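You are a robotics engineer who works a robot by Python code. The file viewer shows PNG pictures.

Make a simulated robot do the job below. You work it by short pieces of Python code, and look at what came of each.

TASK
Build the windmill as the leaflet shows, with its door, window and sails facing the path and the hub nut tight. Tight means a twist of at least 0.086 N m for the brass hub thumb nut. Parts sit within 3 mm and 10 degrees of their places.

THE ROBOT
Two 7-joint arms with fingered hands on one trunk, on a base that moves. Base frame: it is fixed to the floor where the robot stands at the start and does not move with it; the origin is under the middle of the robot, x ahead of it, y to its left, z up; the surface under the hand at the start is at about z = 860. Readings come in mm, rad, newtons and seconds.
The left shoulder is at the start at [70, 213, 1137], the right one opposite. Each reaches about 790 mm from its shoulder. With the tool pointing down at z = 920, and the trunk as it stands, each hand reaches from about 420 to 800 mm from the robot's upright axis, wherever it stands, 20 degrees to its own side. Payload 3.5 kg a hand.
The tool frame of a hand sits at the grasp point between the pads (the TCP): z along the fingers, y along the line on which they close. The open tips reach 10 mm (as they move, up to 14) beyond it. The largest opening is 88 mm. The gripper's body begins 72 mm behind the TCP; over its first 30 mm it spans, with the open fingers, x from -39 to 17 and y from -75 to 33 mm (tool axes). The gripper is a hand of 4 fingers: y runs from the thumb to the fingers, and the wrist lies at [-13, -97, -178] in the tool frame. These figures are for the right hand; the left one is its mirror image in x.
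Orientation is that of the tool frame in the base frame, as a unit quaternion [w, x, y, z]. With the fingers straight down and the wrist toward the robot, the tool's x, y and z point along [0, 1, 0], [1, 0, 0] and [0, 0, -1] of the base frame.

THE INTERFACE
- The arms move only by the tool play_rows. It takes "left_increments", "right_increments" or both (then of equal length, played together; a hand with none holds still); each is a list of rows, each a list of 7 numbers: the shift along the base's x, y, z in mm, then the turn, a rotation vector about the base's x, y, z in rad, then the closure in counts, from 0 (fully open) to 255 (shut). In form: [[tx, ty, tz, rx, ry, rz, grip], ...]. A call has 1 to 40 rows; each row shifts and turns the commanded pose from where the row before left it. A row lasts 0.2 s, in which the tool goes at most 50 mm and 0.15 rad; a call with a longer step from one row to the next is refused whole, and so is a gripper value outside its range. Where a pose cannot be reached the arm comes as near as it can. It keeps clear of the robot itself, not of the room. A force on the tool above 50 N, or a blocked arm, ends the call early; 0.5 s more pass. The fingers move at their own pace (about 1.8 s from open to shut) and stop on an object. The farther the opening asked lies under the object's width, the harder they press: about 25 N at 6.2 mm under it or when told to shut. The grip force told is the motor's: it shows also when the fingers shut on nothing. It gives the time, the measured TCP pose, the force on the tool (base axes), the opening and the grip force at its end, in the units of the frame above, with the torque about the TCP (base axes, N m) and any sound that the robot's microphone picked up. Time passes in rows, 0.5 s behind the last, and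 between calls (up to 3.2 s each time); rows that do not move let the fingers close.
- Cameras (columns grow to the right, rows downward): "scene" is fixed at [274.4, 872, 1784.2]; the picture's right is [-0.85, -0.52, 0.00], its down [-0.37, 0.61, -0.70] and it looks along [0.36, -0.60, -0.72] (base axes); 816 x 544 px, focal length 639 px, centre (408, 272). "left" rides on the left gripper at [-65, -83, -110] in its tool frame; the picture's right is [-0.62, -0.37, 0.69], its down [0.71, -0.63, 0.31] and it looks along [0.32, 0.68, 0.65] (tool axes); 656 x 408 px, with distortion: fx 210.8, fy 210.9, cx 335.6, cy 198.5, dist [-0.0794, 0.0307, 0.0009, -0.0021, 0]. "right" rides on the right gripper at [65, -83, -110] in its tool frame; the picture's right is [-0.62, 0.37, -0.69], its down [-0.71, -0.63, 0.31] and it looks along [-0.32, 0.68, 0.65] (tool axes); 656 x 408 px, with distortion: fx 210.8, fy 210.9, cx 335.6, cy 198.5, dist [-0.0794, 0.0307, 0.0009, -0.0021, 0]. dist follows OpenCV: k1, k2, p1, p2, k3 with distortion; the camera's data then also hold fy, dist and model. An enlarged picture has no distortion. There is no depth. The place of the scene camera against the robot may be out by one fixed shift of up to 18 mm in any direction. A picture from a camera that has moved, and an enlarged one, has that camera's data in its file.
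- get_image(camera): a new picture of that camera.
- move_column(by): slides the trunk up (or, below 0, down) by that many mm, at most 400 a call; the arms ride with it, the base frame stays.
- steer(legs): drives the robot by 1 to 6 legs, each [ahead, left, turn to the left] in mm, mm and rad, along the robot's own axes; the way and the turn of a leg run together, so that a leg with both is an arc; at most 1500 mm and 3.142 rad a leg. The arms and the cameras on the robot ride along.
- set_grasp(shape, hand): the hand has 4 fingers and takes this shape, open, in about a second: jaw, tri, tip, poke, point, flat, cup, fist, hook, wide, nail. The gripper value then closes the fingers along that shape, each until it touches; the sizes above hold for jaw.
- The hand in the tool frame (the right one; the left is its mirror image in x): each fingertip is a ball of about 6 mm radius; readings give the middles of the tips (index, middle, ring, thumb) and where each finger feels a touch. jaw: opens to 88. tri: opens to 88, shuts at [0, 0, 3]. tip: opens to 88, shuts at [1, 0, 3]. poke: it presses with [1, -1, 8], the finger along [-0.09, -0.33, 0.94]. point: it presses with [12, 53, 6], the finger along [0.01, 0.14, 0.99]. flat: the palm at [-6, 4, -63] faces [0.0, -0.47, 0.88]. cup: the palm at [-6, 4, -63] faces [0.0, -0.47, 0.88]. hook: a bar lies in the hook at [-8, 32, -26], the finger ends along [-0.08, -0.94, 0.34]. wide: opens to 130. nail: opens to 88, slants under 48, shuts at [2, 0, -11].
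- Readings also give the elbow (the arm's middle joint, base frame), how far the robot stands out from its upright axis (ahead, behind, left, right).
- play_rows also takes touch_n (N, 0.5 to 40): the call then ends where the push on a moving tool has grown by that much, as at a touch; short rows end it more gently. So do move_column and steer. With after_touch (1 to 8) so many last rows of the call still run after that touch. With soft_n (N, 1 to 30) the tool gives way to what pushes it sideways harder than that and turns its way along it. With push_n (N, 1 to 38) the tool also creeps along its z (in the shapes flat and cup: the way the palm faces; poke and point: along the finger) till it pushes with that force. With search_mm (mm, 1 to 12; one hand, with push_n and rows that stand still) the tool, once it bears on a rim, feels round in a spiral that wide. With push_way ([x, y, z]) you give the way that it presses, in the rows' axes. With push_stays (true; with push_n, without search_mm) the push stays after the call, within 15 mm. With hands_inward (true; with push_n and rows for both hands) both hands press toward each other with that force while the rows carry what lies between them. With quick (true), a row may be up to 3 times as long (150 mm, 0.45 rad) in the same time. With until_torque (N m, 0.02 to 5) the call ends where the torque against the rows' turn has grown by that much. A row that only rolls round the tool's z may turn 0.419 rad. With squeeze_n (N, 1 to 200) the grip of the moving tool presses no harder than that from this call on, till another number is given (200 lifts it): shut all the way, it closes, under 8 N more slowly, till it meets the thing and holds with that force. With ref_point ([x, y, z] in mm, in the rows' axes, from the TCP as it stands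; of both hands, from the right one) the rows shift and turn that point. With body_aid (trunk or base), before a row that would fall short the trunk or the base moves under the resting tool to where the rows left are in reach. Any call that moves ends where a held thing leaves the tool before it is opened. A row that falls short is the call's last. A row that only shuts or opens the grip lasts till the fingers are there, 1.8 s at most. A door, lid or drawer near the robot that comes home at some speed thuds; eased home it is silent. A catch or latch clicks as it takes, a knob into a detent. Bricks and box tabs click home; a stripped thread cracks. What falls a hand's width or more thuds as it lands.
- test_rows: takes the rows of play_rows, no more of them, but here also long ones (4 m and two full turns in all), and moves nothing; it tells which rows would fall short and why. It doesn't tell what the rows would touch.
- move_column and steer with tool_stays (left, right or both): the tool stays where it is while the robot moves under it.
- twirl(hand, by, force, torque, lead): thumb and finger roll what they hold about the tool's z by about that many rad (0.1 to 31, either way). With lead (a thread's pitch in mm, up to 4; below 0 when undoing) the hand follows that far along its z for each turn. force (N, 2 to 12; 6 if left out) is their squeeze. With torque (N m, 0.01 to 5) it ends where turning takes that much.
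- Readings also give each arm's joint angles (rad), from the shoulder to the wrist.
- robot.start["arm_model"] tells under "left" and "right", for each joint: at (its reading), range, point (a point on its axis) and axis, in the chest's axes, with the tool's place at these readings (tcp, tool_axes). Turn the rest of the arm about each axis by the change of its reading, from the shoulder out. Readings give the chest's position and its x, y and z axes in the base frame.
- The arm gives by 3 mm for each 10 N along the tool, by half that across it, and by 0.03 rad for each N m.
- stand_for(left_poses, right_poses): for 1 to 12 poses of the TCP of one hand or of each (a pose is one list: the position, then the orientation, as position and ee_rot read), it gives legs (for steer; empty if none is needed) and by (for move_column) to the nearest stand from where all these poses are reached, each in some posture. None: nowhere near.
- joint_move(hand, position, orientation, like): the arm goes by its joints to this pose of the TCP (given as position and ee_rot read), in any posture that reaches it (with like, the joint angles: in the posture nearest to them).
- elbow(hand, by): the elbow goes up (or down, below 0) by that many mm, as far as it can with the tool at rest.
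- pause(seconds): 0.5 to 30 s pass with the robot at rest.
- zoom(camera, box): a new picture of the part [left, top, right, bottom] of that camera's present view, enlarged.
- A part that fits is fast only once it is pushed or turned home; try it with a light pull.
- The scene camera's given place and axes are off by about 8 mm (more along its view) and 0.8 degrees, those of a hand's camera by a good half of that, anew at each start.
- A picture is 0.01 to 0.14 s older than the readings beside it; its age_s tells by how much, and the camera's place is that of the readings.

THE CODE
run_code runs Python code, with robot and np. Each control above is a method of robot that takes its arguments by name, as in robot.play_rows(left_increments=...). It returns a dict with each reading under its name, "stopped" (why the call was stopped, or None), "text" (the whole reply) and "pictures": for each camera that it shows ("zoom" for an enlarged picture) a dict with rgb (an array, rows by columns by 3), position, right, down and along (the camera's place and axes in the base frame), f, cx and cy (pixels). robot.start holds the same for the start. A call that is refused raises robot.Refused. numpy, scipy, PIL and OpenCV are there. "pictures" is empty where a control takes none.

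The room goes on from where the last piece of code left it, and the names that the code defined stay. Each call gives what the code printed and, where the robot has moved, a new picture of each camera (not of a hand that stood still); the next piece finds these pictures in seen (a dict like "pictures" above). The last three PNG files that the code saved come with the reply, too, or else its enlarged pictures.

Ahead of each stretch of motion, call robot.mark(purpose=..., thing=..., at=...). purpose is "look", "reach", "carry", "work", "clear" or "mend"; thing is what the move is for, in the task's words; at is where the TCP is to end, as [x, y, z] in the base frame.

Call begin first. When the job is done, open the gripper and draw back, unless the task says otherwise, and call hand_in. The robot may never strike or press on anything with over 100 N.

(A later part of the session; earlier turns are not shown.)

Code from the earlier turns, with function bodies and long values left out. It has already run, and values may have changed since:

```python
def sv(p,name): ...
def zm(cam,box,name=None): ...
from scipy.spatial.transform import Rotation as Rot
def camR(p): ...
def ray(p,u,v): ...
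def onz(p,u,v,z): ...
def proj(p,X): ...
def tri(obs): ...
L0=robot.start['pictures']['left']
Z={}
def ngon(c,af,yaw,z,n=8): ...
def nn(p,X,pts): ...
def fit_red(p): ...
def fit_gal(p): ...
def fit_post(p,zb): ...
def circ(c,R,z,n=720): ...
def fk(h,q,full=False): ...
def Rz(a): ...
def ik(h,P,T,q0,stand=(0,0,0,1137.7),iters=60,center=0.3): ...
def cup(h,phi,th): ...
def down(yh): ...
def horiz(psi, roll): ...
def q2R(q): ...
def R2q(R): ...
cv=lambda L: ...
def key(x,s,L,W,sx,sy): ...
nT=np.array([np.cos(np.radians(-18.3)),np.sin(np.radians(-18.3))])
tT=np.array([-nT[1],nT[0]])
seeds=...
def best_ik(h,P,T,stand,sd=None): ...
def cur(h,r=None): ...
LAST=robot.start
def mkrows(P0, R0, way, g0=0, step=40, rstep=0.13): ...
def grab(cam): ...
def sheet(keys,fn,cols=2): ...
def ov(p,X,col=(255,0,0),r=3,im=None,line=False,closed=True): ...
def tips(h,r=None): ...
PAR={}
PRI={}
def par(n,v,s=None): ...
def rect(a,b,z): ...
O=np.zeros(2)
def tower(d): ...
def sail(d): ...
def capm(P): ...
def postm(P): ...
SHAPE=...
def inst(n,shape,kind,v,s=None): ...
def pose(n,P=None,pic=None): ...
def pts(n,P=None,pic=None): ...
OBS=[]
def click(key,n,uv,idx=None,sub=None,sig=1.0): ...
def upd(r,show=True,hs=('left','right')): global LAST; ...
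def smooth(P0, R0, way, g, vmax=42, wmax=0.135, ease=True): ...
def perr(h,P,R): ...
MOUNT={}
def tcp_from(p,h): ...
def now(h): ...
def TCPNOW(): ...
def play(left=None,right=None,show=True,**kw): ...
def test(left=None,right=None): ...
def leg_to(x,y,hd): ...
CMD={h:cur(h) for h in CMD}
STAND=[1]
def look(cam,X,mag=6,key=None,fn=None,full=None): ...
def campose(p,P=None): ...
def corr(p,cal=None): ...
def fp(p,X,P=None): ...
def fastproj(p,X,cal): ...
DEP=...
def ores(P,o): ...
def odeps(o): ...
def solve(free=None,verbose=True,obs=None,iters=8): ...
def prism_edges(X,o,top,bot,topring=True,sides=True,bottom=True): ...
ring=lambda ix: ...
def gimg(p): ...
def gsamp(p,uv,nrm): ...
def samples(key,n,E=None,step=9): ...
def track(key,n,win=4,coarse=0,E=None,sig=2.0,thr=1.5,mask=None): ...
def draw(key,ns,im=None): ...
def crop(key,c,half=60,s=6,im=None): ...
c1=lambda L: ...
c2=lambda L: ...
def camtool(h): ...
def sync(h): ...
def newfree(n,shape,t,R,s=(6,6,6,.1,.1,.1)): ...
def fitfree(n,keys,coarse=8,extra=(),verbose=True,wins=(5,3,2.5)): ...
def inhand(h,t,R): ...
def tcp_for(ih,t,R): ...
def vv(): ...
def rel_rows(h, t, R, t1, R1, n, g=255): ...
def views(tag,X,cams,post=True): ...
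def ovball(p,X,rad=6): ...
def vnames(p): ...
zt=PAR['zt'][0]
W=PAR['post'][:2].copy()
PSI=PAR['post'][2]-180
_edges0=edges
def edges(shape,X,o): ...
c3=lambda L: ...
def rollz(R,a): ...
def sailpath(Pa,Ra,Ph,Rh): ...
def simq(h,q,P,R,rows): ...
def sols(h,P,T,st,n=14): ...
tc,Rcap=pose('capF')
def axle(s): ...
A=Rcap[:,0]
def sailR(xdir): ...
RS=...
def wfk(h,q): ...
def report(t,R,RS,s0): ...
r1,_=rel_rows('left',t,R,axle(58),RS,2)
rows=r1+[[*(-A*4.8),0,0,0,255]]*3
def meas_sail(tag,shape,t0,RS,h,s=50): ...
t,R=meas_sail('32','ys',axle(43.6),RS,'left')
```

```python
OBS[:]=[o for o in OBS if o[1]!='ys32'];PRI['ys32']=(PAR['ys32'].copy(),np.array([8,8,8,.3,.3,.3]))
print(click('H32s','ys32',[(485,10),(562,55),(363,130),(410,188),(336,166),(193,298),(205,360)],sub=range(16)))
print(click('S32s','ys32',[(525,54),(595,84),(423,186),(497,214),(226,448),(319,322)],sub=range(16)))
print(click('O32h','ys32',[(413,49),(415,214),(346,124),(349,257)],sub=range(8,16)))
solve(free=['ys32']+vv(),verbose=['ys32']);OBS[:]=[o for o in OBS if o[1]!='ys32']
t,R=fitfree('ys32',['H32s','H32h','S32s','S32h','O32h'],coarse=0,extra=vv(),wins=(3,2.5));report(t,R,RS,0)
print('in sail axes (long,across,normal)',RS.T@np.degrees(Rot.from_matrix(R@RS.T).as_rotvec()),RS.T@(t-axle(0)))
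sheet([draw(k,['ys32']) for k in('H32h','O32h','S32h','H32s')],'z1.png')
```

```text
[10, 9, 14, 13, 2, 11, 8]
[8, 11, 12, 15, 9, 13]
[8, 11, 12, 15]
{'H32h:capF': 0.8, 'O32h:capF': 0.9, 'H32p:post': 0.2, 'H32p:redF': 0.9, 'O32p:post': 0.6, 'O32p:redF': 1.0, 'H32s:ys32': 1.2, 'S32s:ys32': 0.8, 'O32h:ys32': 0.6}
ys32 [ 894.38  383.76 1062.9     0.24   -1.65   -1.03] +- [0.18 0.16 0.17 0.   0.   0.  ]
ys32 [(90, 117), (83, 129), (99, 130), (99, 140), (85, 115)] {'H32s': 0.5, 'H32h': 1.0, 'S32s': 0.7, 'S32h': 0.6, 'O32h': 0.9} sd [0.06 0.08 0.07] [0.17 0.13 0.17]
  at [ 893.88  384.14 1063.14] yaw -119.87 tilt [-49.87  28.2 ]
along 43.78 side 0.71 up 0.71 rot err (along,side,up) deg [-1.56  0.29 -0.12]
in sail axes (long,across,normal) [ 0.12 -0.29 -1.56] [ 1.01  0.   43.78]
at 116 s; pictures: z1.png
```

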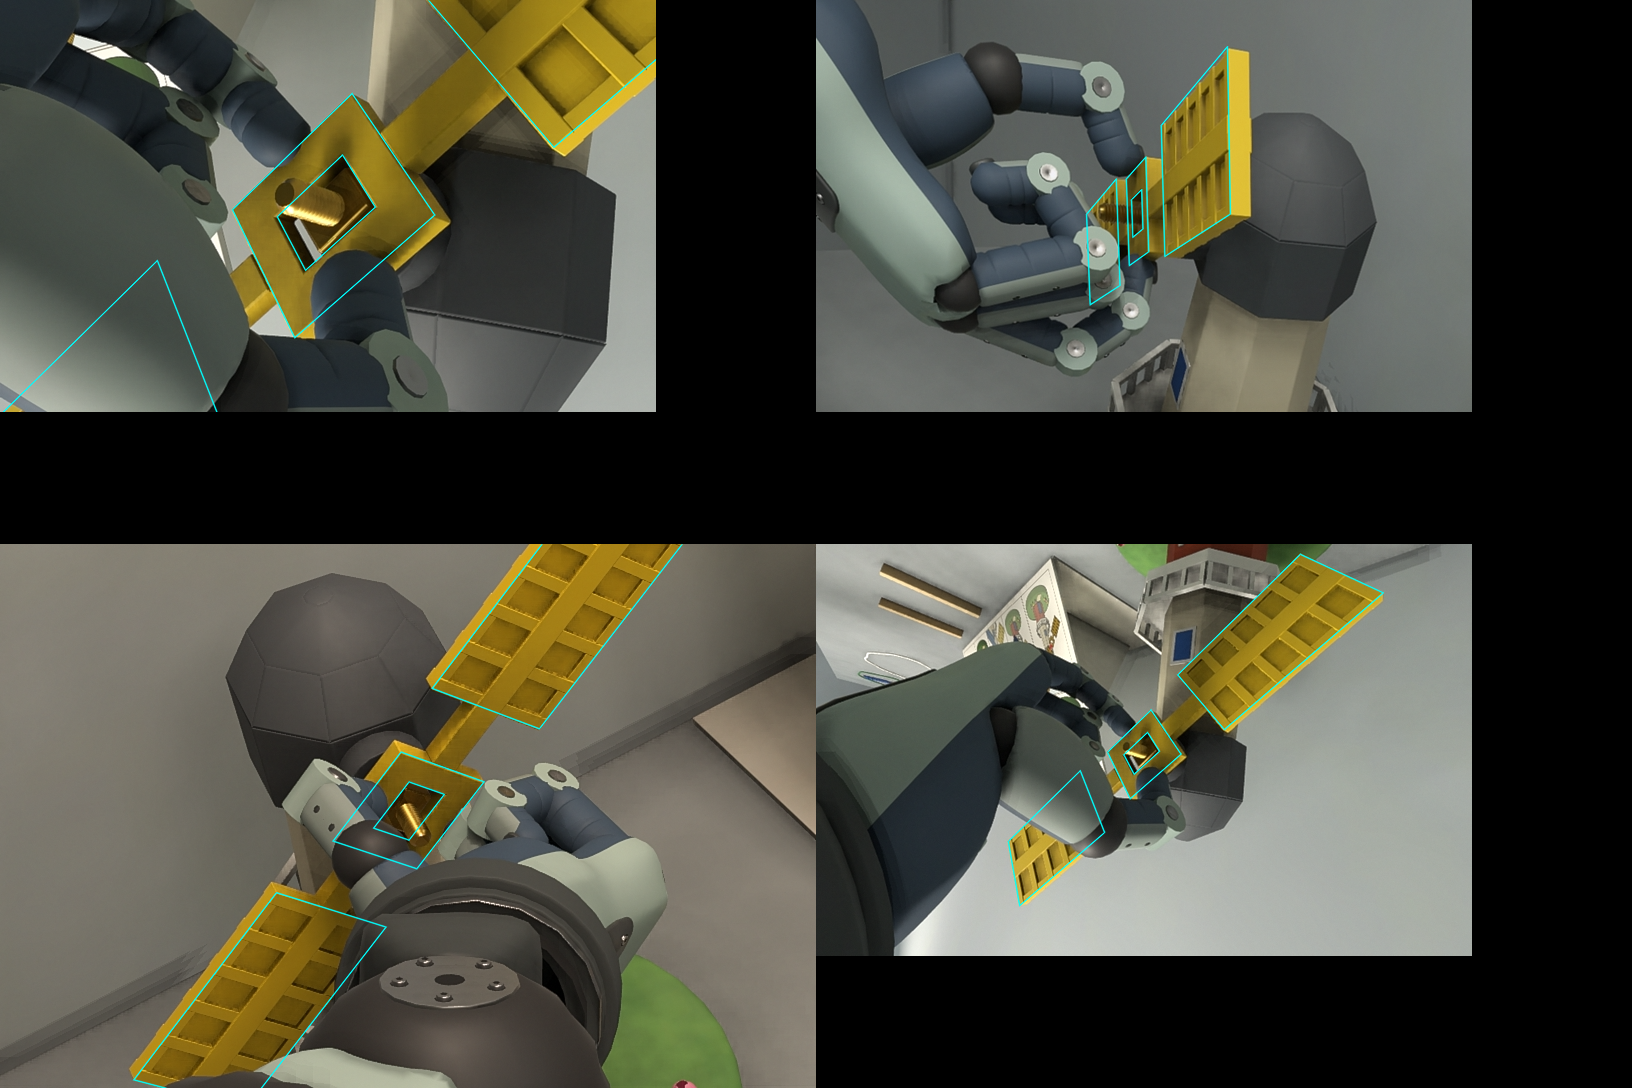

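```python
r1,_=rel_rows('left',t,R,axle(42.3),RS,2)
rows=r1+[[*(-A*1.4),0,0,0,255]]*5
r=play(left=rows,touch_n=2.0)
def meas_sail(tag,shape,t0,RS,h,s=50,R0=None):
    n=shape+tag;newfree(n,shape,t0,RS if R0 is None else R0,s=(4,4,4,.1,.1,.1));o='right' if h=='left' else 'left'
    look(h,axle(s),1.5,'H%ss'%tag);look(h,axle(s),4,'H%sh'%tag);look(o,axle(s-5),5,'O%sh'%tag);look('scene',axle(s),4,'S%ss'%tag);look('scene',axle(s),6,'S%sh'%tag)
    look(h,[*W,905],2.5,'H%sp'%tag);look(o,[*W,930],3.5,'O%sp'%tag)
    capE=lambda k:[e for e in _edges0('cap',pts('capF'),campose(Z[k])[0])]
    for k in('H%sh'%tag,'O%sh'%tag): track(k,'capF',3,coarse=3,E=capE(k))
    for k in('H%sp'%tag,'O%sp'%tag):
        try: track(k,'post',3,coarse=4,E=ring([8,9,10,11]));track(k,'redF',3,coarse=3)
        except Exception as e: print(k,e)
    solve(free=vv(),verbose=False)
    ks=['H%ss'%tag,'H%sh'%tag,'S%ss'%tag,'S%sh'%tag,'O%sh'%tag]
    t,R=fitsail(n,ks,RS)
    sheet([draw(k,[n]) for k in('H%sh'%tag,'O%sh'%tag,'S%ss'%tag,'H%ss'%tag)],'z1.png');return t,R
def score(n,ks):
    s=0
    for k in ks:
        ia,ib,tt,uv,nr=samples(k,n);s+=np.minimum(gsamp(Z[k],uv,nr),7).sum()
    return s
def fitsail(n,ks,RS,ax=(0,-3,3),spin=(0,-2.2,2.2),tilt=(0,)):
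    v0=PAR[n].copy();Rb=Rot.from_rotvec(v0[3:]).as_matrix();best=None
    for a in ax:
      for sp in spin:
        for ti in tilt:
            PAR[n]=np.r_[v0[:3]+A*a*0.6,Rot.from_matrix(Rb@Rot.from_euler('zy',[sp,ti],degrees=True).as_matrix()).as_rotvec()]
            fitfree(n,ks[:4],coarse=0,wins=(8,5,3),verbose=False);s=score(n,ks)
            if best is None or s>best[0]: best=(s,PAR[n].copy())
    PAR[n]=best[1]
    t,R=fitfree(n,ks,coarse=0,extra=vv(),wins=(3,2.5));report(t,R,RS,0)
    print('in sail axes (long,across,normal): rot',RS.T@np.degrees(Rot.from_matrix(R@RS.T).as_rotvec()),'pos',RS.T@(t-axle(0)));return t,R
t,R=meas_sail('33','ys',axle(37.5),RS,'left',s=45)
```

```text
t 118.4 stopped: stopped in row 7 (left hand): the force on the tool changed by as much as was asked; the commanded pose now lies on the row's line, as far along as the tool got
left [ 904.8  379.5 1061.6] F [-1.2, 1.5, 0.3] T [0.02, 0.0, 0.05] w 21.9 g 5.0 q [1.58 0.94 1.38 2.05 0.26 0.49 2.62]
  touch [[0.3, 12.8, -7.4], None, None, [2.3, -14.9, -4.8]]
["stopped in row 7 (left hand): the force on the tool changed by as much as was asked; the commanded pose now lies on the row's line, as far along as the tool got"]
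ys33 [(90, 117), (73, 129), (83, 130), (89, 140), (74, 117)] {'H33s': 0.8, 'H33h': 1.5, 'S33s': 0.9, 'S33h': 1.1, 'O33h': 1.2} sd [0.06 0.09 0.07] [0.18 0.15 0.19]
  at [ 900.97  380.82 1062.37] yaw -119.75 tilt [-50.02  27.93]
along 35.98 side 0.12 up -0.07 rot err (along,side,up) deg [-0.44  0.47  0.19]
in sail axes (long,across,normal): rot [ 0.47 -0.2  -0.44] pos [ 0.04 -0.14 35.98]
at 118 s; pictures: scene, left, z1.png
```

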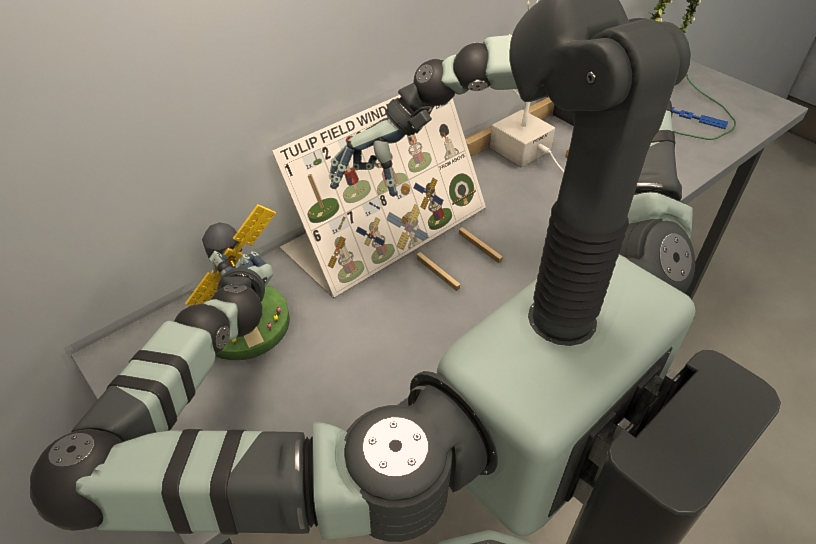

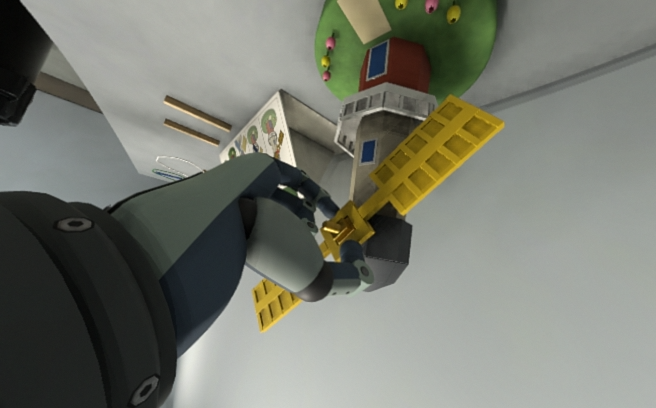

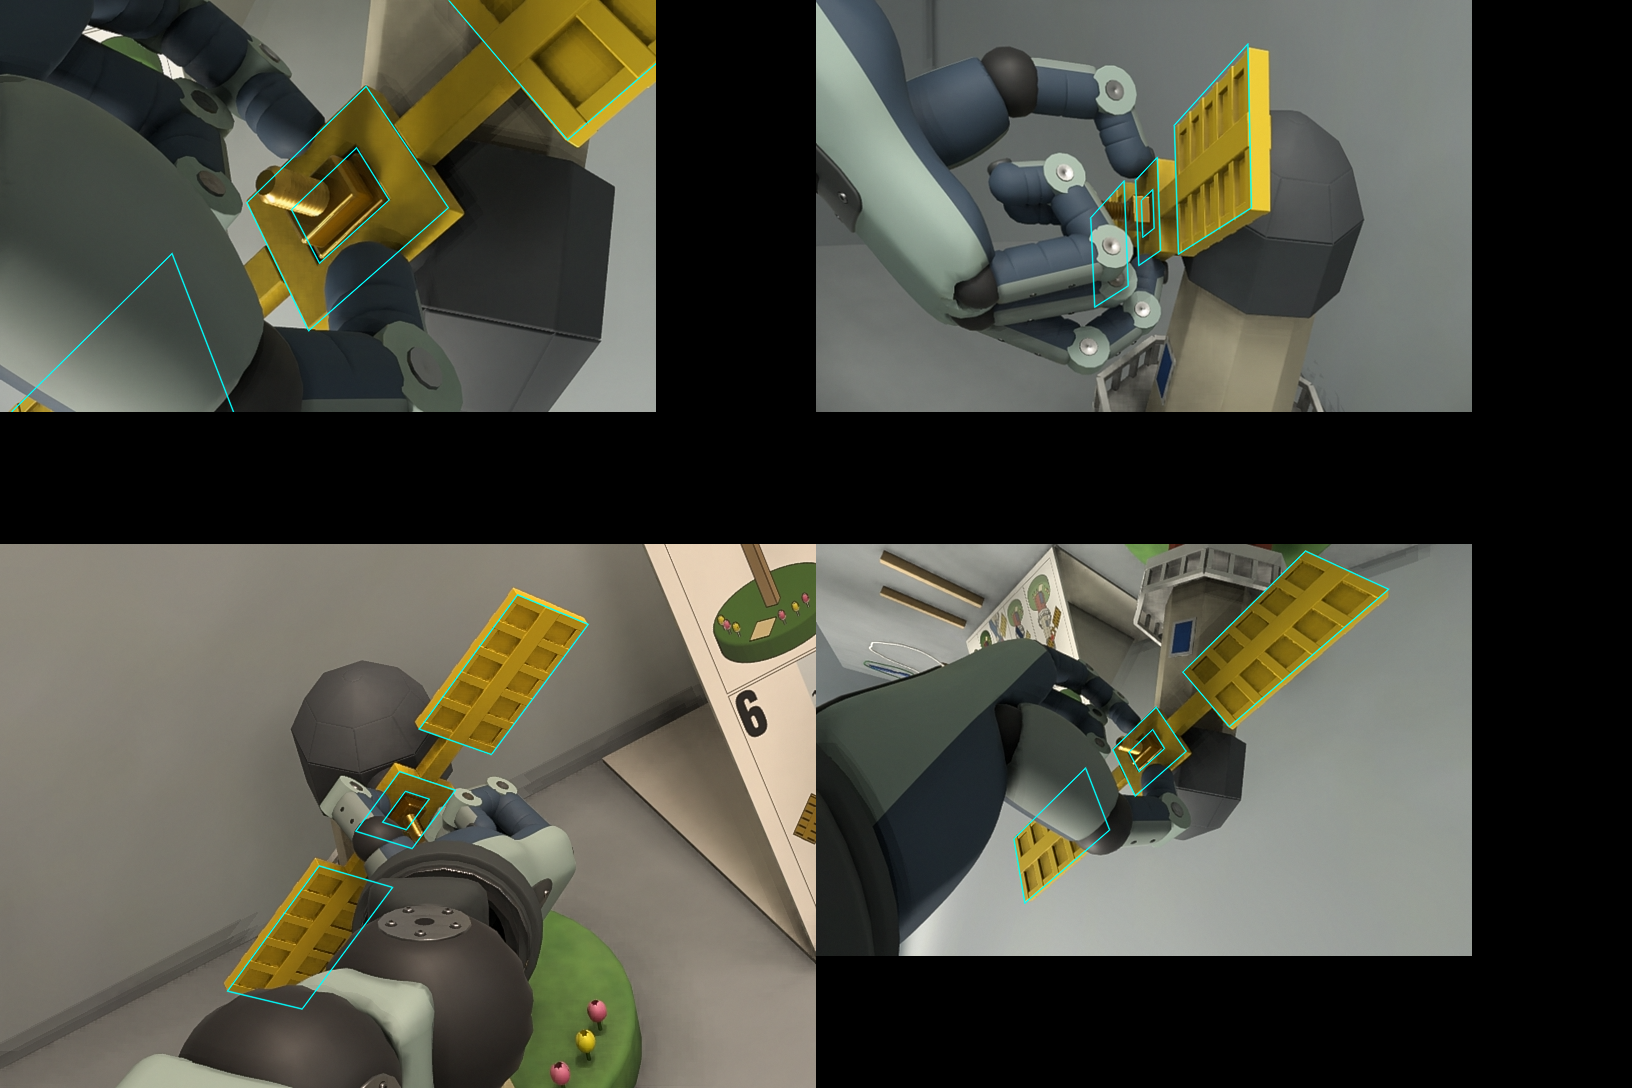

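```python
par('d_nut',[28,12,6],[2,2,1]);DEP['nut']=['d_nut']
SHAPE['nut']=lambda P:np.r_[ngon(O,P['d_nut'][0],0,P['d_nut'][1],10),ngon(O,P['d_nut'][0],0,0,10),ngon(O,P['d_nut'][2],0,P['d_nut'][1],10),[[0,0,P['d_nut'][1]],[0,0,0]]]
_edges1=edges
def edges(shape,X,o):
    if shape=='nut':
        E,vt=prism_edges(X,o,list(range(10)),list(range(10,20)),sides=False);return E
    return _edges1(shape,X,o)
inst('nut','nut','table',[602,-472,0]);p=corr(Z['R4nut']);PAR['nut'][:2]=onz(p,321,206,zt+12)[:2]
d=onz(p,296,161,zt+12)[:2]-PAR['nut'][:2];PAR['nut'][2]=(np.degrees(np.arctan2(d[1],d[0]))-18)%36
print(click('R4nut','nut',[(296,161),(317,162),(341,181),(356,209),(358,240),(347,257),(325,254),(301,236),(286,205),(284,176),(257,184),(256,213),(270,242),(294,263),(321,206)],sub=list(range(20))+[30]))
solve(free=['nut','d_nut'])
print(click('bs','bs',[(371,239),(442,258),(428,288),(357,268),(178,183),(650,308),(633,349),(155,221)],sub=[0,1,2,3,8,9,10,11],sig=1.5));solve(free=['bs'])
look('scene',[520,-620,900],3,'S34far','z1.png');look('scene',[700,-440,1020],2.6,'S34tree','z2.png')
def sweep(h,st,rolls,q,P):
    out=[]
    for ro in rolls:
        q,e,m,Wp=ik(h,P,horiz(PSI,ro),q,st,iters=25);out.append((ro,round(float(m if e<2 else -e/100),2)))
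    return out
for n_,t_,hd in [(150,520,-16),(120,560,-20),(120,620,-20),(90,580,-25),(120,620,-30),(90,660,-25),(60,600,-20)]:
    xy=nT*n_+tT*t_;s_=(xy[0],xy[1],hd,1208)
    q0=ik('left',axle(66),horiz(PSI,-45),[1.81,0.95,1.08,2.05,0.14,0.3,2.61],s_)[0]
    a=sweep('left',s_,range(-45,-136,-15),q0,axle(66));b=sweep('left',s_,range(-45,226,15),q0,axle(66))
    qr,e,m,_=ik('right',axle(45),horiz(PSI,45),[1.95,-0.26,1.1,1.5,0.97,0.72,-2.3],s_)
    print(n_,t_,hd,'R',round(m,2),round(e,1),qr,'\n   L',[x[1] for x in a[::-1]],[x[1] for x in b])
```

```text
[9, 8, 7, 6, 5, 4, 3, 2, 1, 0, 10, 11, 12, 13, 30]
{'R4nut:nut': 0.7}
nut [ 601.53 -464.91   20.3 ] +- [0.07 0.24 0.36]
d_nut [26.38 12.58  6.  ] +- [0.18 0.25 1.  ]
[3, 2, 1, 0, 11, 10, 9, 8]
{'bs:bs': 1.0}
bs [ 405.18 -804.91    1.01] +- [0.24 0.48 0.33]
150 520 -16 R 0.17 0.0 [ 1.97 -0.24  1.07  1.52  0.94  0.71 -2.3 ] 
   L [-0.22, -0.07, 0.08, 0.21, 0.32, 0.41, 0.42] [0.42, 0.4, 0.39, 0.4, 0.26, 0.06, -0.14, -0.37, -0.47, -1.58, -3.08, -5.04, -7.14, -9.06, -11.65, -8.21, -0.21, 0.0, 0.06]
120 560 -20 R 0.17 0.0 [ 2.02 -0.23  0.95  1.5   0.72  0.63 -2.39] 
   L [-0.13, 0.0, 0.11, 0.22, 0.32, 0.41, 0.46] [0.46, 0.48, 0.47, 0.37, 0.23, 0.09, 0.01, 0.0, -0.32, -1.43, -2.72, -4.45, -6.79, -8.97, -10.91, -10.25, -10.04, -3.54, -3.94]
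120 620 -20 R 0.29 0.0 [ 2.13 -0.12  0.8   1.7   0.58  0.67 -2.35] 
   L [0.02, 0.11, 0.21, 0.3, 0.37, 0.43, 0.45] [0.45, 0.44, 0.39, 0.25, 0.11, 0.03, 0.03, 0.0, -0.92, -1.93, -3.07, -4.65, -7.32, -9.24, -11.47, -11.03, -10.52, -4.45, -3.6]
90 580 -25 R 0.1 0.0 [ 2.01 -0.31  0.86  1.34  0.54  0.51 -2.49] 
   L [-0.13, -0.03, 0.09, 0.21, 0.31, 0.4, 0.46] [0.46, 0.49, 0.49, 0.37, 0.23, 0.16, 0.08, 0.06, 0.0, -0.83, -1.83, -2.99, -4.56, -7.0, -9.61, -8.49, -1.6, -0.06, 0.06]
120 620 -30 R 0.13 0.0 [ 2.07 -0.27  0.88  1.51  0.51  0.58 -2.49] 
   L [-0.11, 0.05, 0.16, 0.26, 0.33, 0.37, 0.36] [0.36, 0.31, 0.2, 0.02, -0.3, -0.54, -0.61, -0.51, -0.45, -1.54, -2.68, -4.03, -5.71, -7.61, -9.3, -10.57, -9.53, -13.65, -6.55]
90 660 -25 R 0.23 0.0 [ 2.14 -0.18  0.66  1.58  0.33  0.56 -2.44] 
   L [0.04, 0.13, 0.22, 0.31, 0.38, 0.44, 0.46] [0.46, 0.46, 0.42, 0.23, 0.14, 0.11, 0.06, 0.0, -0.66, -1.45, -2.17, -2.85, -4.01, -7.5, -10.11, -11.91, -6.55, -1.32, -0.59]
60 600 -20 R 0.18 0.0 [ 2.06 -0.23  0.69  1.37  0.44  0.48 -2.43] 
   L [0.0, 0.08, 0.18, 0.28, 0.38, 0.47, 0.54] [0.54, 0.6, 0.63, 0.45, 0.29, 0.17, 0.11, 0.05, -0.04, -0.44, -0.9, -0.09, 0.1, 0.09, 0.09, 0.09, 0.1, 0.12, 0.05]
at 118 s; pictures: z1.png, z2.png
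```

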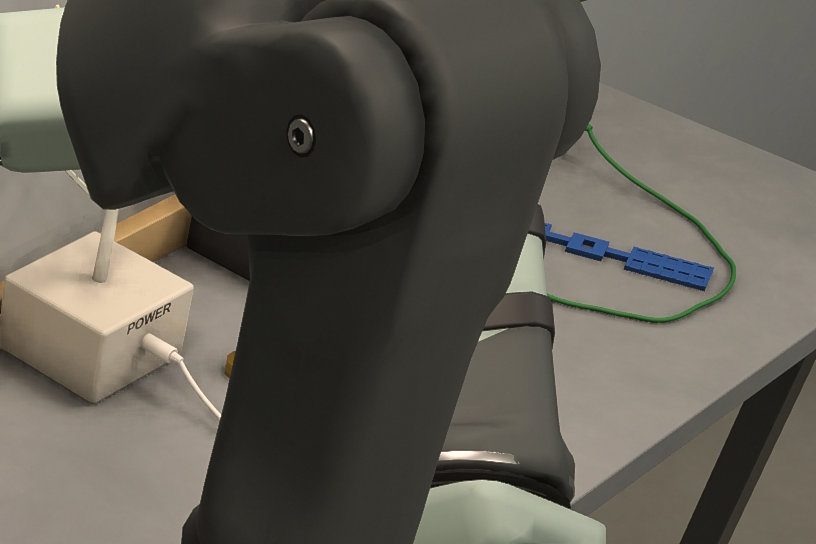

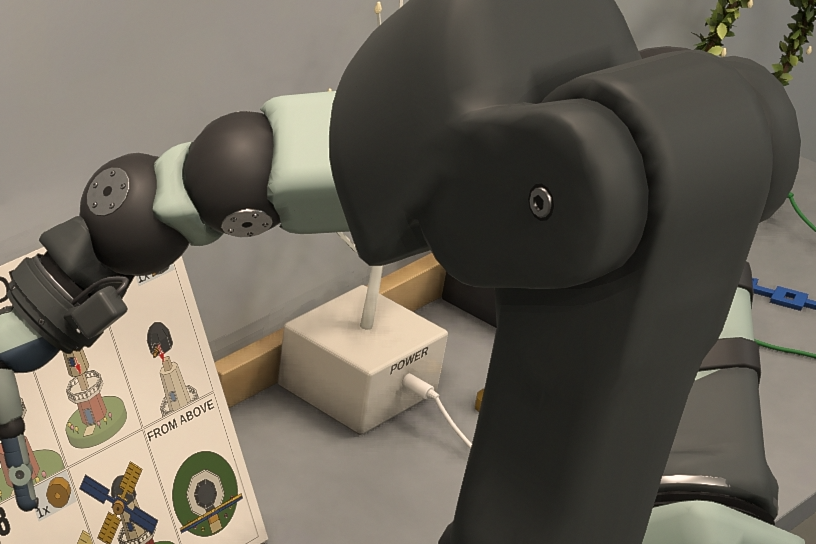

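```python
nt=lambda X:(round(float(np.dot(X[:2],nT))),round(float(np.dot(X[:2],tT))),round(float(X[2])))
p=corr(Z['S34far']);b=onz(p,95,402,zt);o,d=ray(p,101,336);s=((b[:2]-o[:2])@d[:2])/(d[:2]@d[:2]);ztop=(o+d*s)[2]
print('tree box',[nt(onz(p,u,v,ztop)) for u,v in((101,336),(192,287),(98,232),(6,275),(101,279))],'nut',nt(np.r_[PAR['nut'][:2],zt]))
p=corr(Z['nut']);print('timer corner',nt(onz(p,446,283,zt)),nt(onz(p,529,101,zt)),'treebox',nt(onz(p,318,55,zt)))
print('cord',[nt(onz(p,u,v,zt+2)) for u,v in((215,75),(150,130),(100,185),(65,260),(42,340))])
S1=corr({**seen['scene'],'cam':'scene'})
print('green',[nt(onz(corr(Z['bs']),u,v,zt+2)) for u,v in((150,255),(195,290),(520,413),(600,398),(690,320),(620,220),(500,150))],'bs',nt(np.r_[PAR['bs'][:2],zt]))
nut=PAR['nut'];bs=PAR['bs']
for n_,t_,hd in [(120,-450,-18.3),(120,-400,-18.3),(100,-450,-18.3),(140,-480,-18.3)]:
    xy=nT*n_+tT*t_;s_=(xy[0],xy[1],hd,1208)
    print(n_,t_,[(yh,round(float(best_ik('left',[*nut[:2],868],down(yh),s_,sd=[seeds[0],seeds[2]])[0]),2)) for yh in(-15.7,-51.7,-87.7,-123.7)],'R',best_ik('right',[*bs[:2],858],down(bs[2]+90),s_,sd=[seeds[1]])[:2])
```

```text
tree box [(771, -128, 923), (770, -237, 923), (876, -242, 923), (880, -135, 923), (826, -190, 923)] nut (717, -253, 861)
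timer corner (766, -367, 861) (872, -367, 861) treebox (766, -232, 861)
cord [(713, -191, 863), (675, -181, 863), (647, -178, 863), (621, -185, 863), (600, -197, 863)]
green [(717, -563, 863), (687, -554, 863), (540, -576, 863), (524, -613, 863), (531, -700, 863), (595, -753, 863), (665, -767, 863)] bs (637, -637, 861)
120 -450 [(-15.7, 0.88), (-51.7, 1.0), (-87.7, 0.89), (-123.7, -0.05)] R (np.float64(0.7669880887861793), array([ 1.75,  0.37,  0.32,  1.13, -0.28, -0.98, -1.93]))
120 -400 [(-15.7, 0.75), (-51.7, 0.9), (-87.7, 0.81), (-123.7, 0.22)] R (np.float64(0.8361304090786883), array([ 1.73,  0.43,  0.26,  1.05, -0.35, -1.06, -1.95]))
100 -450 [(-15.7, 0.84), (-51.7, 0.95), (-87.7, 0.82), (-123.7, -0.28)] R (np.float64(0.7416342526170161), array([ 1.68,  0.34,  0.35,  0.97, -0.31, -1.07, -1.89]))
140 -480 [(-15.7, 0.9), (-51.7, 1.03), (-87.7, 0.98), (-123.7, 0.5)] R (np.float64(0.7509060989854436), array([ 1.8 ,  0.35,  0.34,  1.28, -0.21, -0.87, -1.96]))
at 118 s; pictures: none, as the robot has not moved
```

```python
def stand():
    x,y,h_=LAST['robot x, y, heading'];return (x,y,np.degrees(h_),LAST['chest position'][2])
st=stand()
def rel(x,y,z): return Rz(st[2])@[x,y,0]+[st[0],st[1],z]
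PL=rel(470,200,1120);RL=down(st[2]-69.4);PR=rel(480,-190,1100);RR=down(st[2]+109.3)
P0,R0_=cur('left');CMD['left']=(P0,R0_);Pb=P0+A*75
qa=ik('left',Pb,R0_,LAST['left_joint angles'],st)[0];qb,e,m,_=ik('left',PL,RL,[2.4,0.8,0.7,1.9,0.5,-0.2,-0.9],st);print(qa,qb,e,m)
Ss=np.linspace(0,1,9)[1:-1]
for s in Ss:
    P,T=wfk('left',qa+(qb-qa)*s);print(round(s,2),P.round(),nt(P),'z',T[:,2],'y',T[:,1])
way=[(P0+A*30,R0_),(Pb,R0_)]+[(Pb+(PL-Pb)*s+A*35*np.sin(np.pi*s),wfk('left',qa+(qb-qa)*s)[1]) for s in Ss]+[(PL,RL)]
rl=smooth(P0,R0_,way,146,vmax=30,wmax=0.14)
sync('right');P1,R1=CMD['right'];rr=smooth(P1,R1,[(PR,RR)],0,wmax=0.1)
test(left=rl,right=rr)
for P,R,q,e,m,Wp in simq('left',np.array(LAST['left_joint angles']),P0,R0_,rl)[::4]: print(P.round(),q,round(e,1),round(m,2),'cam',(P+R@MOUNT['left'][0]).round())
```

```text
[1.53 1.13 1.39 2.32 0.26 0.6  2.57] [ 2.32  0.96  1.05  1.8   0.89 -0.63 -1.69] 2.404206461206248e-13 0.5758716150628975
0.12 [ 843.  398. 1076.] (675, 642, 1076) z [ 0.71 -0.69  0.15] y [-0.1  -0.31 -0.95]
0.25 [ 837.  384. 1084.] (674, 627, 1084) z [ 0.37 -0.92  0.1 ] y [ 0.22 -0.02 -0.98]
0.38 [ 826.  380. 1085.] (665, 620, 1085) z [ 0.02 -0.99 -0.1 ] y [ 0.58  0.09 -0.81]
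0.5 [ 815.  389. 1082.] (651, 626, 1082) z [-0.26 -0.89 -0.38] y [ 0.84 -0.02 -0.55]
0.62 [ 807.  411. 1082.] (637, 643, 1082) z [-0.4  -0.65 -0.65] y [ 0.91 -0.29 -0.28]
0.75 [ 806.  440. 1086.] (627, 670, 1086) z [-0.38 -0.36 -0.85] y [ 0.78 -0.61 -0.09]
0.88 [ 809.  471. 1099.] (621, 701, 1099) z [-0.23 -0.12 -0.97] y [ 0.48 -0.88 -0.  ]
left 36 every row is in reach
right 15 every row is in reach
[ 891.  387. 1062.] [1.48 0.98 1.49 2.1  0.3  0.51 2.58] 0.0 0.42 cam [ 829.  527. 1070.]
[ 831.  426. 1064.] [1.56 1.2  1.35 2.35 0.25 0.51 2.28] 0.0 0.16 cam [ 787.  570. 1085.]
[ 820.  439. 1071.] [1.73 1.29 1.2  2.34 0.29 0.33 1.76] 0.0 0.17 cam [ 807.  580. 1127.]
[ 809.  453. 1078.] [1.85 1.37 1.17 2.31 0.42 0.14 1.24] 0.0 0.21 cam [ 813.  575. 1170.]
[ 801.  465. 1085.] [ 1.93  1.38  1.21  2.23  0.57 -0.04  0.73] 0.0 0.28 cam [ 805.  559. 1206.]
[ 797.  476. 1092.] [ 1.99  1.34  1.26  2.14  0.72 -0.19  0.21] 0.0 0.38 cam [ 786.  541. 1230.]
[ 797.  485. 1099.] [ 2.08  1.24  1.26  2.03  0.83 -0.32 -0.31] 0.0 0.48 cam [ 762.  532. 1240.]
[ 802.  491. 1107.] [ 2.16  1.13  1.21  1.92  0.89 -0.43 -0.83] 0.0 0.57 cam [ 743.  537. 1240.]
[ 810.  496. 1115.] [ 2.24  1.02  1.14  1.84  0.92 -0.55 -1.36] 0.0 0.55 cam [ 738.  557. 1235.]
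at 118 s; pictures: scene
```

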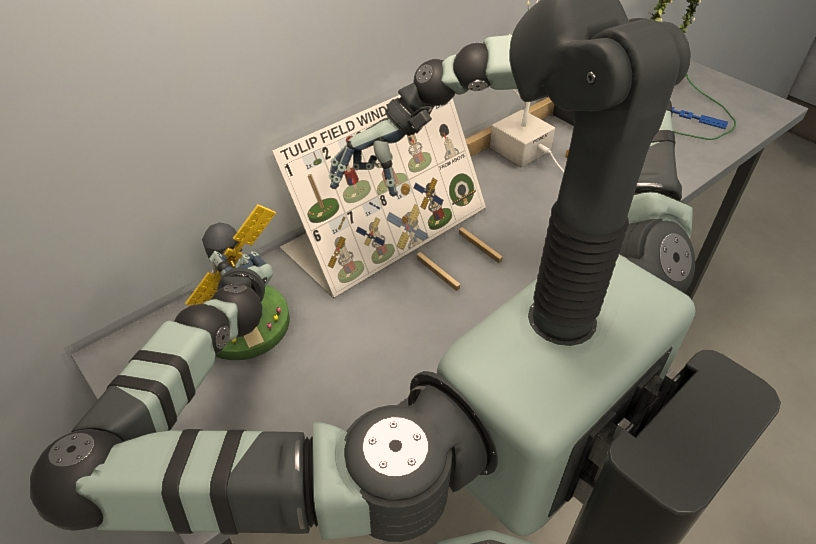

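```python
robot.mark(purpose='clear',thing='yellow sail',at=list(map(float,Pb)))
rl2=[[0,0,0,0,0,0,146]]+rl;rr2=[[0,0,0,0,0,0,0]]*8+rr
r=play(left=rl2,right=rr2)
ks=views('35',axle(40),{'scene':4,'right':2.5,'left':2.5});look('scene',axle(40),6,'S35h')
newfree('ysF','ys',axle(36.2),RS,s=(4,4,4,.1,.1,.1))
sheet([draw(k,['ysF']) for k in ks+['S35h']],'z1.png')
```

```text
t 127.8 stopped: None
left [ 815.6  500.6 1120.3] F [-0.7, 0.0, 0.1] T [0.0, 0.01, 0.01] w 38.1 g 0.0 q [ 2.2   0.99  1.27  1.8   1.03 -0.58 -1.72]
right [ 719.5  120.9 1097.2] F [1.4, 0.0, -0.1] T [-0.03, 0.02, -0.01] w 86.8 g 0.0 q [ 2.44  0.49  0.32  1.53 -0.09 -1.21 -1.82]
  err left [ 0.81 -2.1  -0.3 ] [-0.11 -0.23 -0.26]
  err right [-2.77  0.42  2.8 ] [ 0.12 -0.11  0.05]
at 128 s; pictures: scene, right, left, z1.png
```

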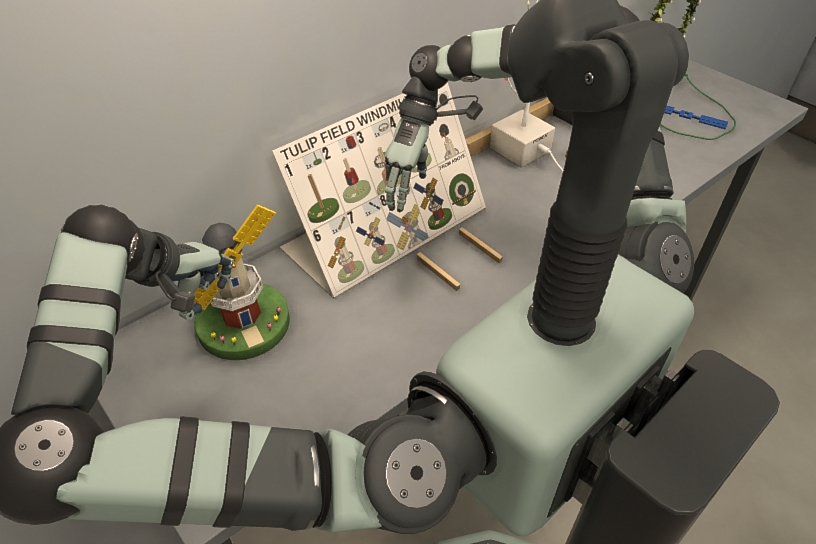

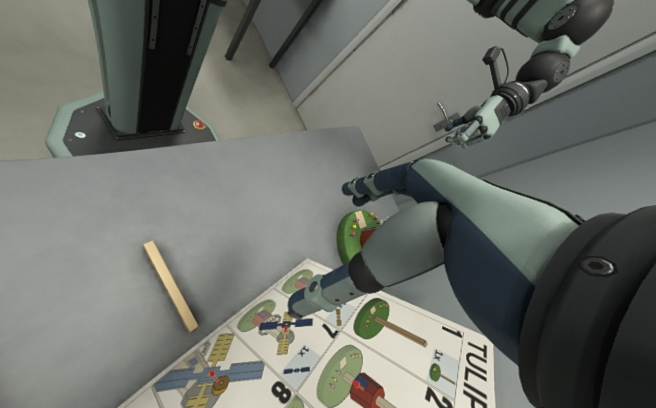

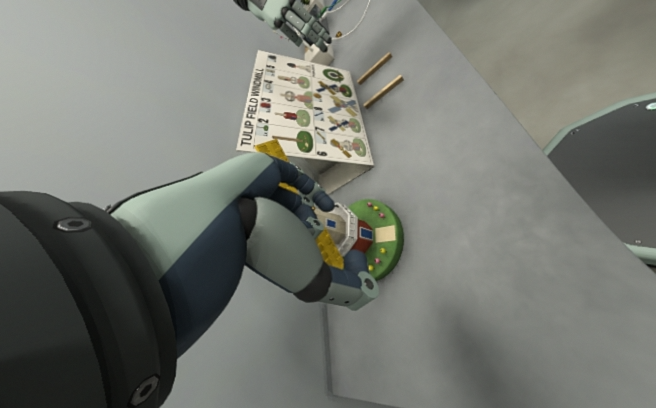

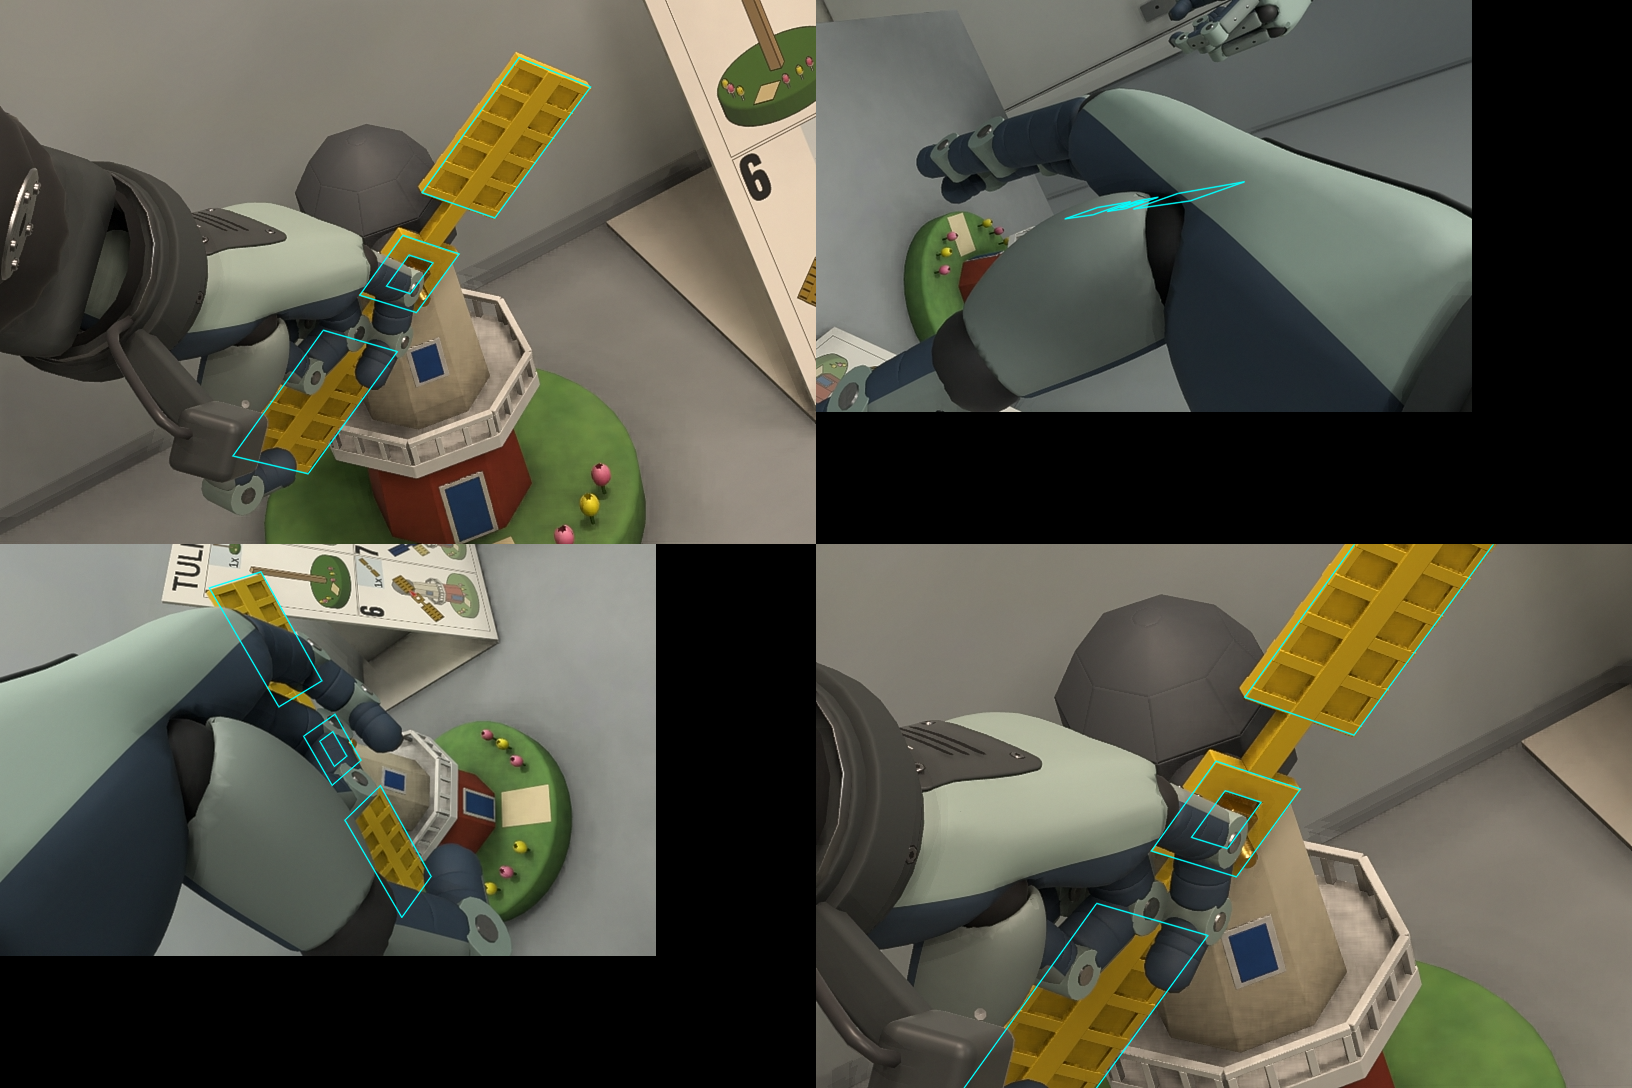

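```python
p=dict(L0);p.update({k:Z['L6red'][k] for k in('position','right','down','along')})
print('other table leg',nt(onz(p,480,179,0)),'bin',nt(onz(p,448,143,0)),'mat',nt(onz(p,500,163,0)),'table corner',nt(onz(p,528,48,850)),nt(onz(p,650,62,850)))
xy=nT*125+tT*-430;lg=leg_to(xy[0],xy[1],-18.3);print(xy,lg)
```

```text
other table leg (-458, -619, 0) bin (-383, -1203, 0) mat (-737, -853, 0) table corner (-498, -848, 850) (-545, -255, 850)
[ -16.34 -447.5 ] [-47.75418726657266, -942.5078504636605, -0.03539525311496233]
at 128 s; pictures: none, as the robot has not moved
```

```python
robot.mark(purpose='reach',thing='blue sail and hub nut',at=[float(bs[0]),float(bs[1]),858.])
r=upd(robot.steer(legs=[lg]));print(r['robot x, y, heading']);STAND[0]=2
for h in CMD: sync(h)
look('left',[*nut[:2],868],5,'L36nut');look('right',[*bs[:2],865],2.6,'R36bs');look('scene',[*bs[:2],865],6,'S36bs');look('scene',[*nut[:2],868],6,'S36nut')
sheet([draw('L36nut','nut'),draw('R36bs','bs'),draw('S36nut','nut'),draw('S36bs','bs')],'z1.png')
```

```text
t 133.4 stopped: None
left [ 489.6 -418.2 1118.9] F [-0.3, 0.3, 0.1] T [-0.01, 0.03, -0.03] w 38.1 g 0.0 q [ 2.2   0.99  1.27  1.8   1.03 -0.58 -1.72]
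right [ 382.5 -792.7 1099.5] F [-0.8, -0.4, 0.5] T [0.0, -0.02, -0.01] w 86.8 g 0.0 q [ 2.44  0.49  0.32  1.53 -0.09 -1.21 -1.82]
[-21.8, -463.5, -0.318]
at 133 s; pictures: scene, right, left, z1.png
```

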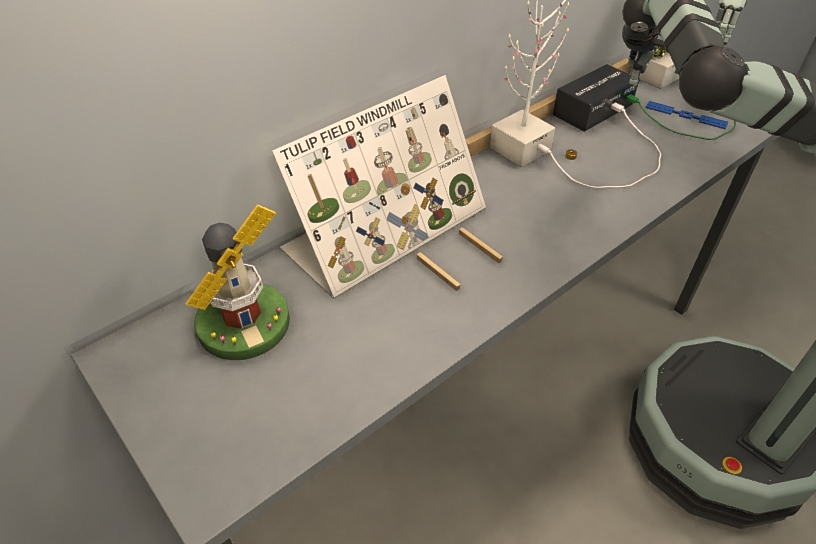

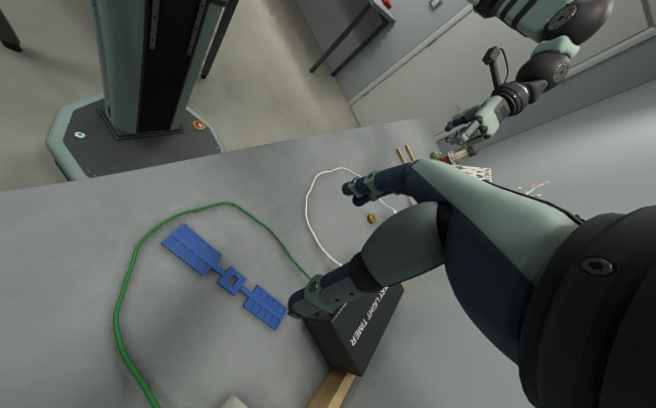

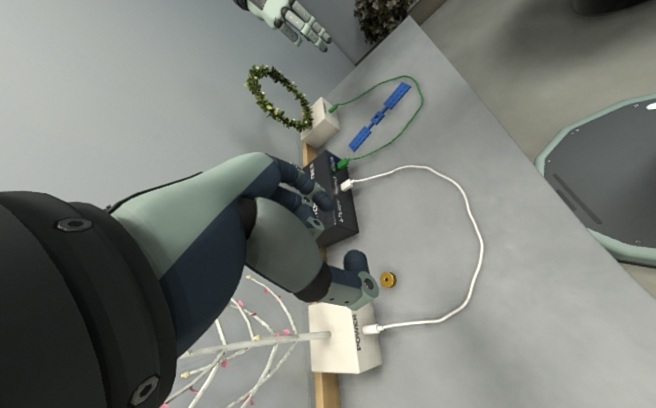

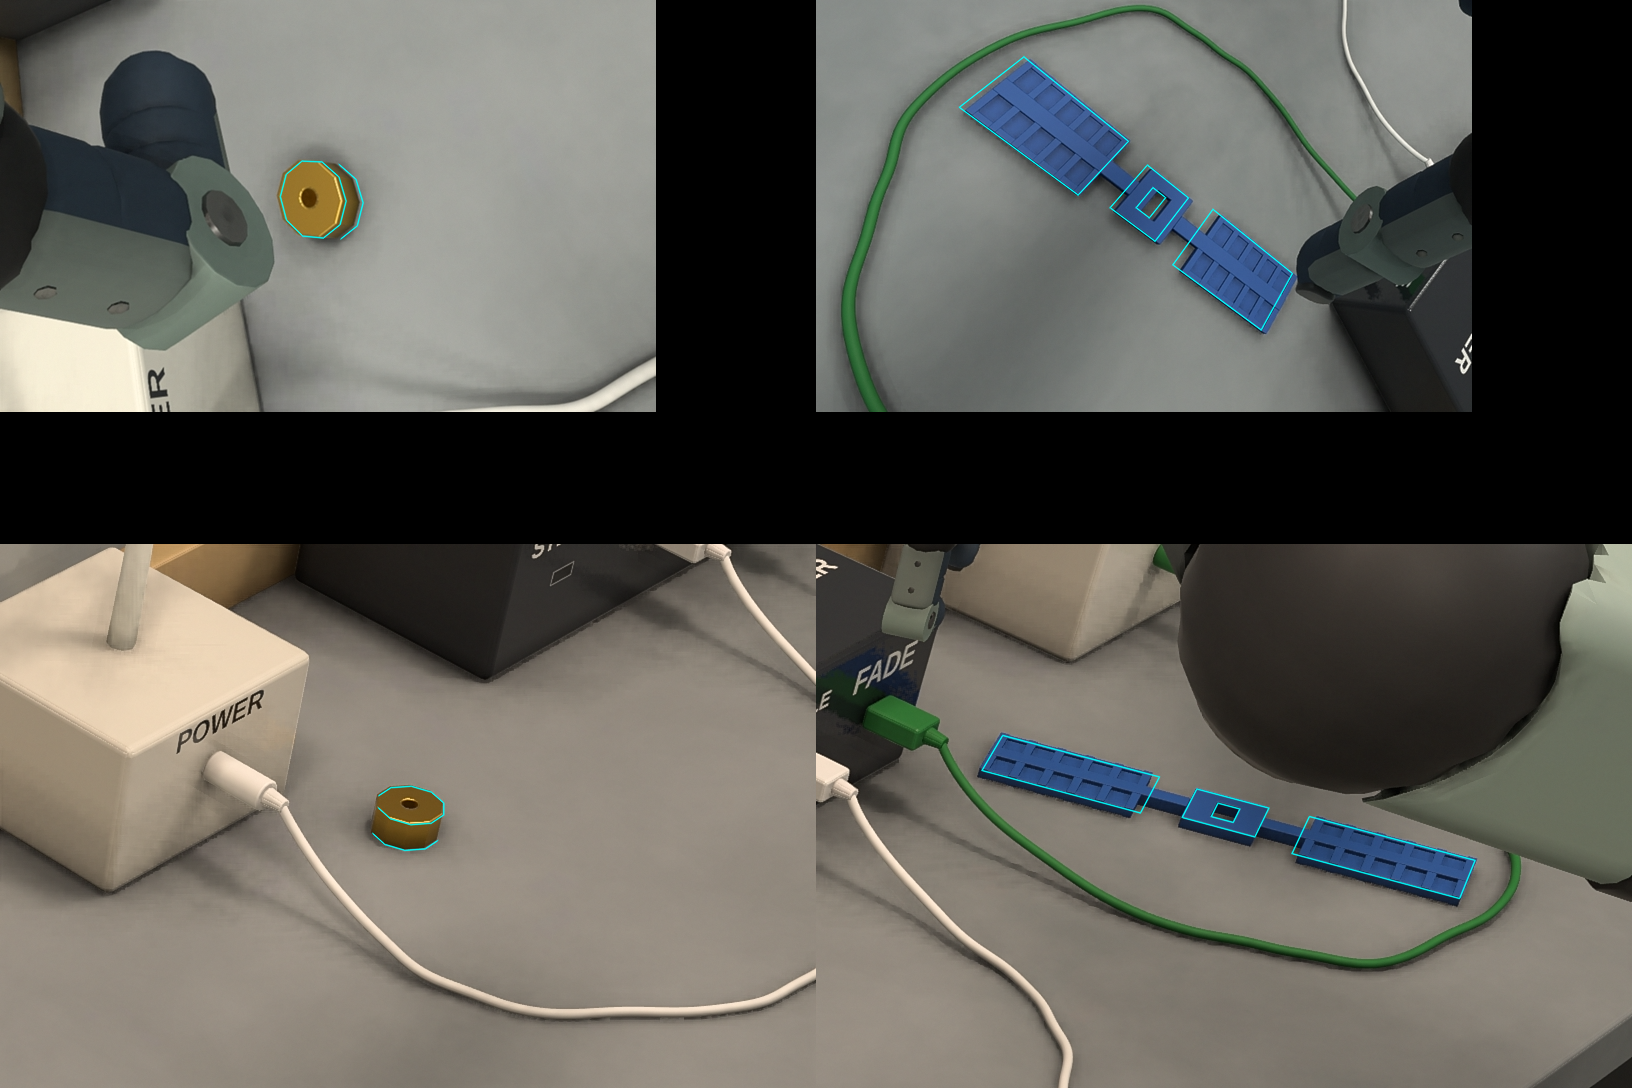

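```python
d=PAR['d_ys'].copy();d[2:4]=[9.5,13.5];par('d_bs',d,[.3,.3,1,1,.5,.3,.5,.5,.5])
look('left',[*bs[:2],865],5,'L36bs')
for w,c in((4,5),(3,0),(2.5,0)):
    for k in('R36bs','S36bs','L36bs'): track(k,'bs',w,coarse=c)
    for k in('L36nut','S36nut','R4nut'): track(k,'nut',w,coarse=min(c,2))
    sd=solve(free=['bs','d_bs','nut','d_nut','st2']+vv(),verbose=(w==2.5))
look('scene',axle(40),4,'S36');look('scene',axle(40),6,'S36h');t,R=fitfree('ysF',['S36','S36h','S35'],coarse=0,wins=(3,2.5));report(t,R,RS,0)
look('scene',[715,-440,1080],3.6,'S36tree');look('left',[715,-440,1060],2.0,'L36tree')
sv(Z['S36tree'],'z1.png');sv(Z['L36tree'],'z2.png');sv(draw('S36h','ysF'),'z3.png')
```

```text
{'R4nut:nut': 1.0, 'bs:bs': 1.0, 'R36bs:bs': 0.4, 'S36bs:bs': 0.5, 'L36bs:bs': 0.4, 'L36nut:nut': 0.3, 'S36nut:nut': 0.8}
bs [ 405.46 -805.41    0.86] +- [0.14 0.55 0.1 ]
d_bs [ 31.58  27.73  10.06  13.88 209.74  35.93   5.78   5.26  72.32] +- [0.23 0.24 0.42 0.54 0.29 0.18 0.31 0.31 0.32]
nut [ 601.59 -464.8    20.36] +- [0.06 0.17 0.35]
d_nut [26.48 12.64  6.  ] +- [0.12 0.17 1.  ]
st2 [-1.34  0.24 -0.05] +- [1.06 0.74 0.06]
v_left44 [-0.21  0.54 -1.09 -0.   -0.   -0.  ] +- [0.61 0.69 0.6  0.   0.   0.  ]
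v_right44 [-0.75  0.25 -0.73 -0.   -0.   -0.  ] +- [0.66 0.69 0.66 0.   0.   0.  ]
ysF [(120, 130), (124, 139), (87, 130)] {'S36': 0.7, 'S36h': 0.8, 'S35': 0.7} sd [1.67 1.32 1.95] [0.32 0.37 0.3 ]
  at [ 901.37  380.87 1061.82] yaw -119.98 tilt [-50.06  27.86]
along 35.66 side -0.12 up -0.62 rot err (along,side,up) deg [-0.07  0.78  0.27]
at 133 s; pictures: z1.png, z2.png, z3.png
```

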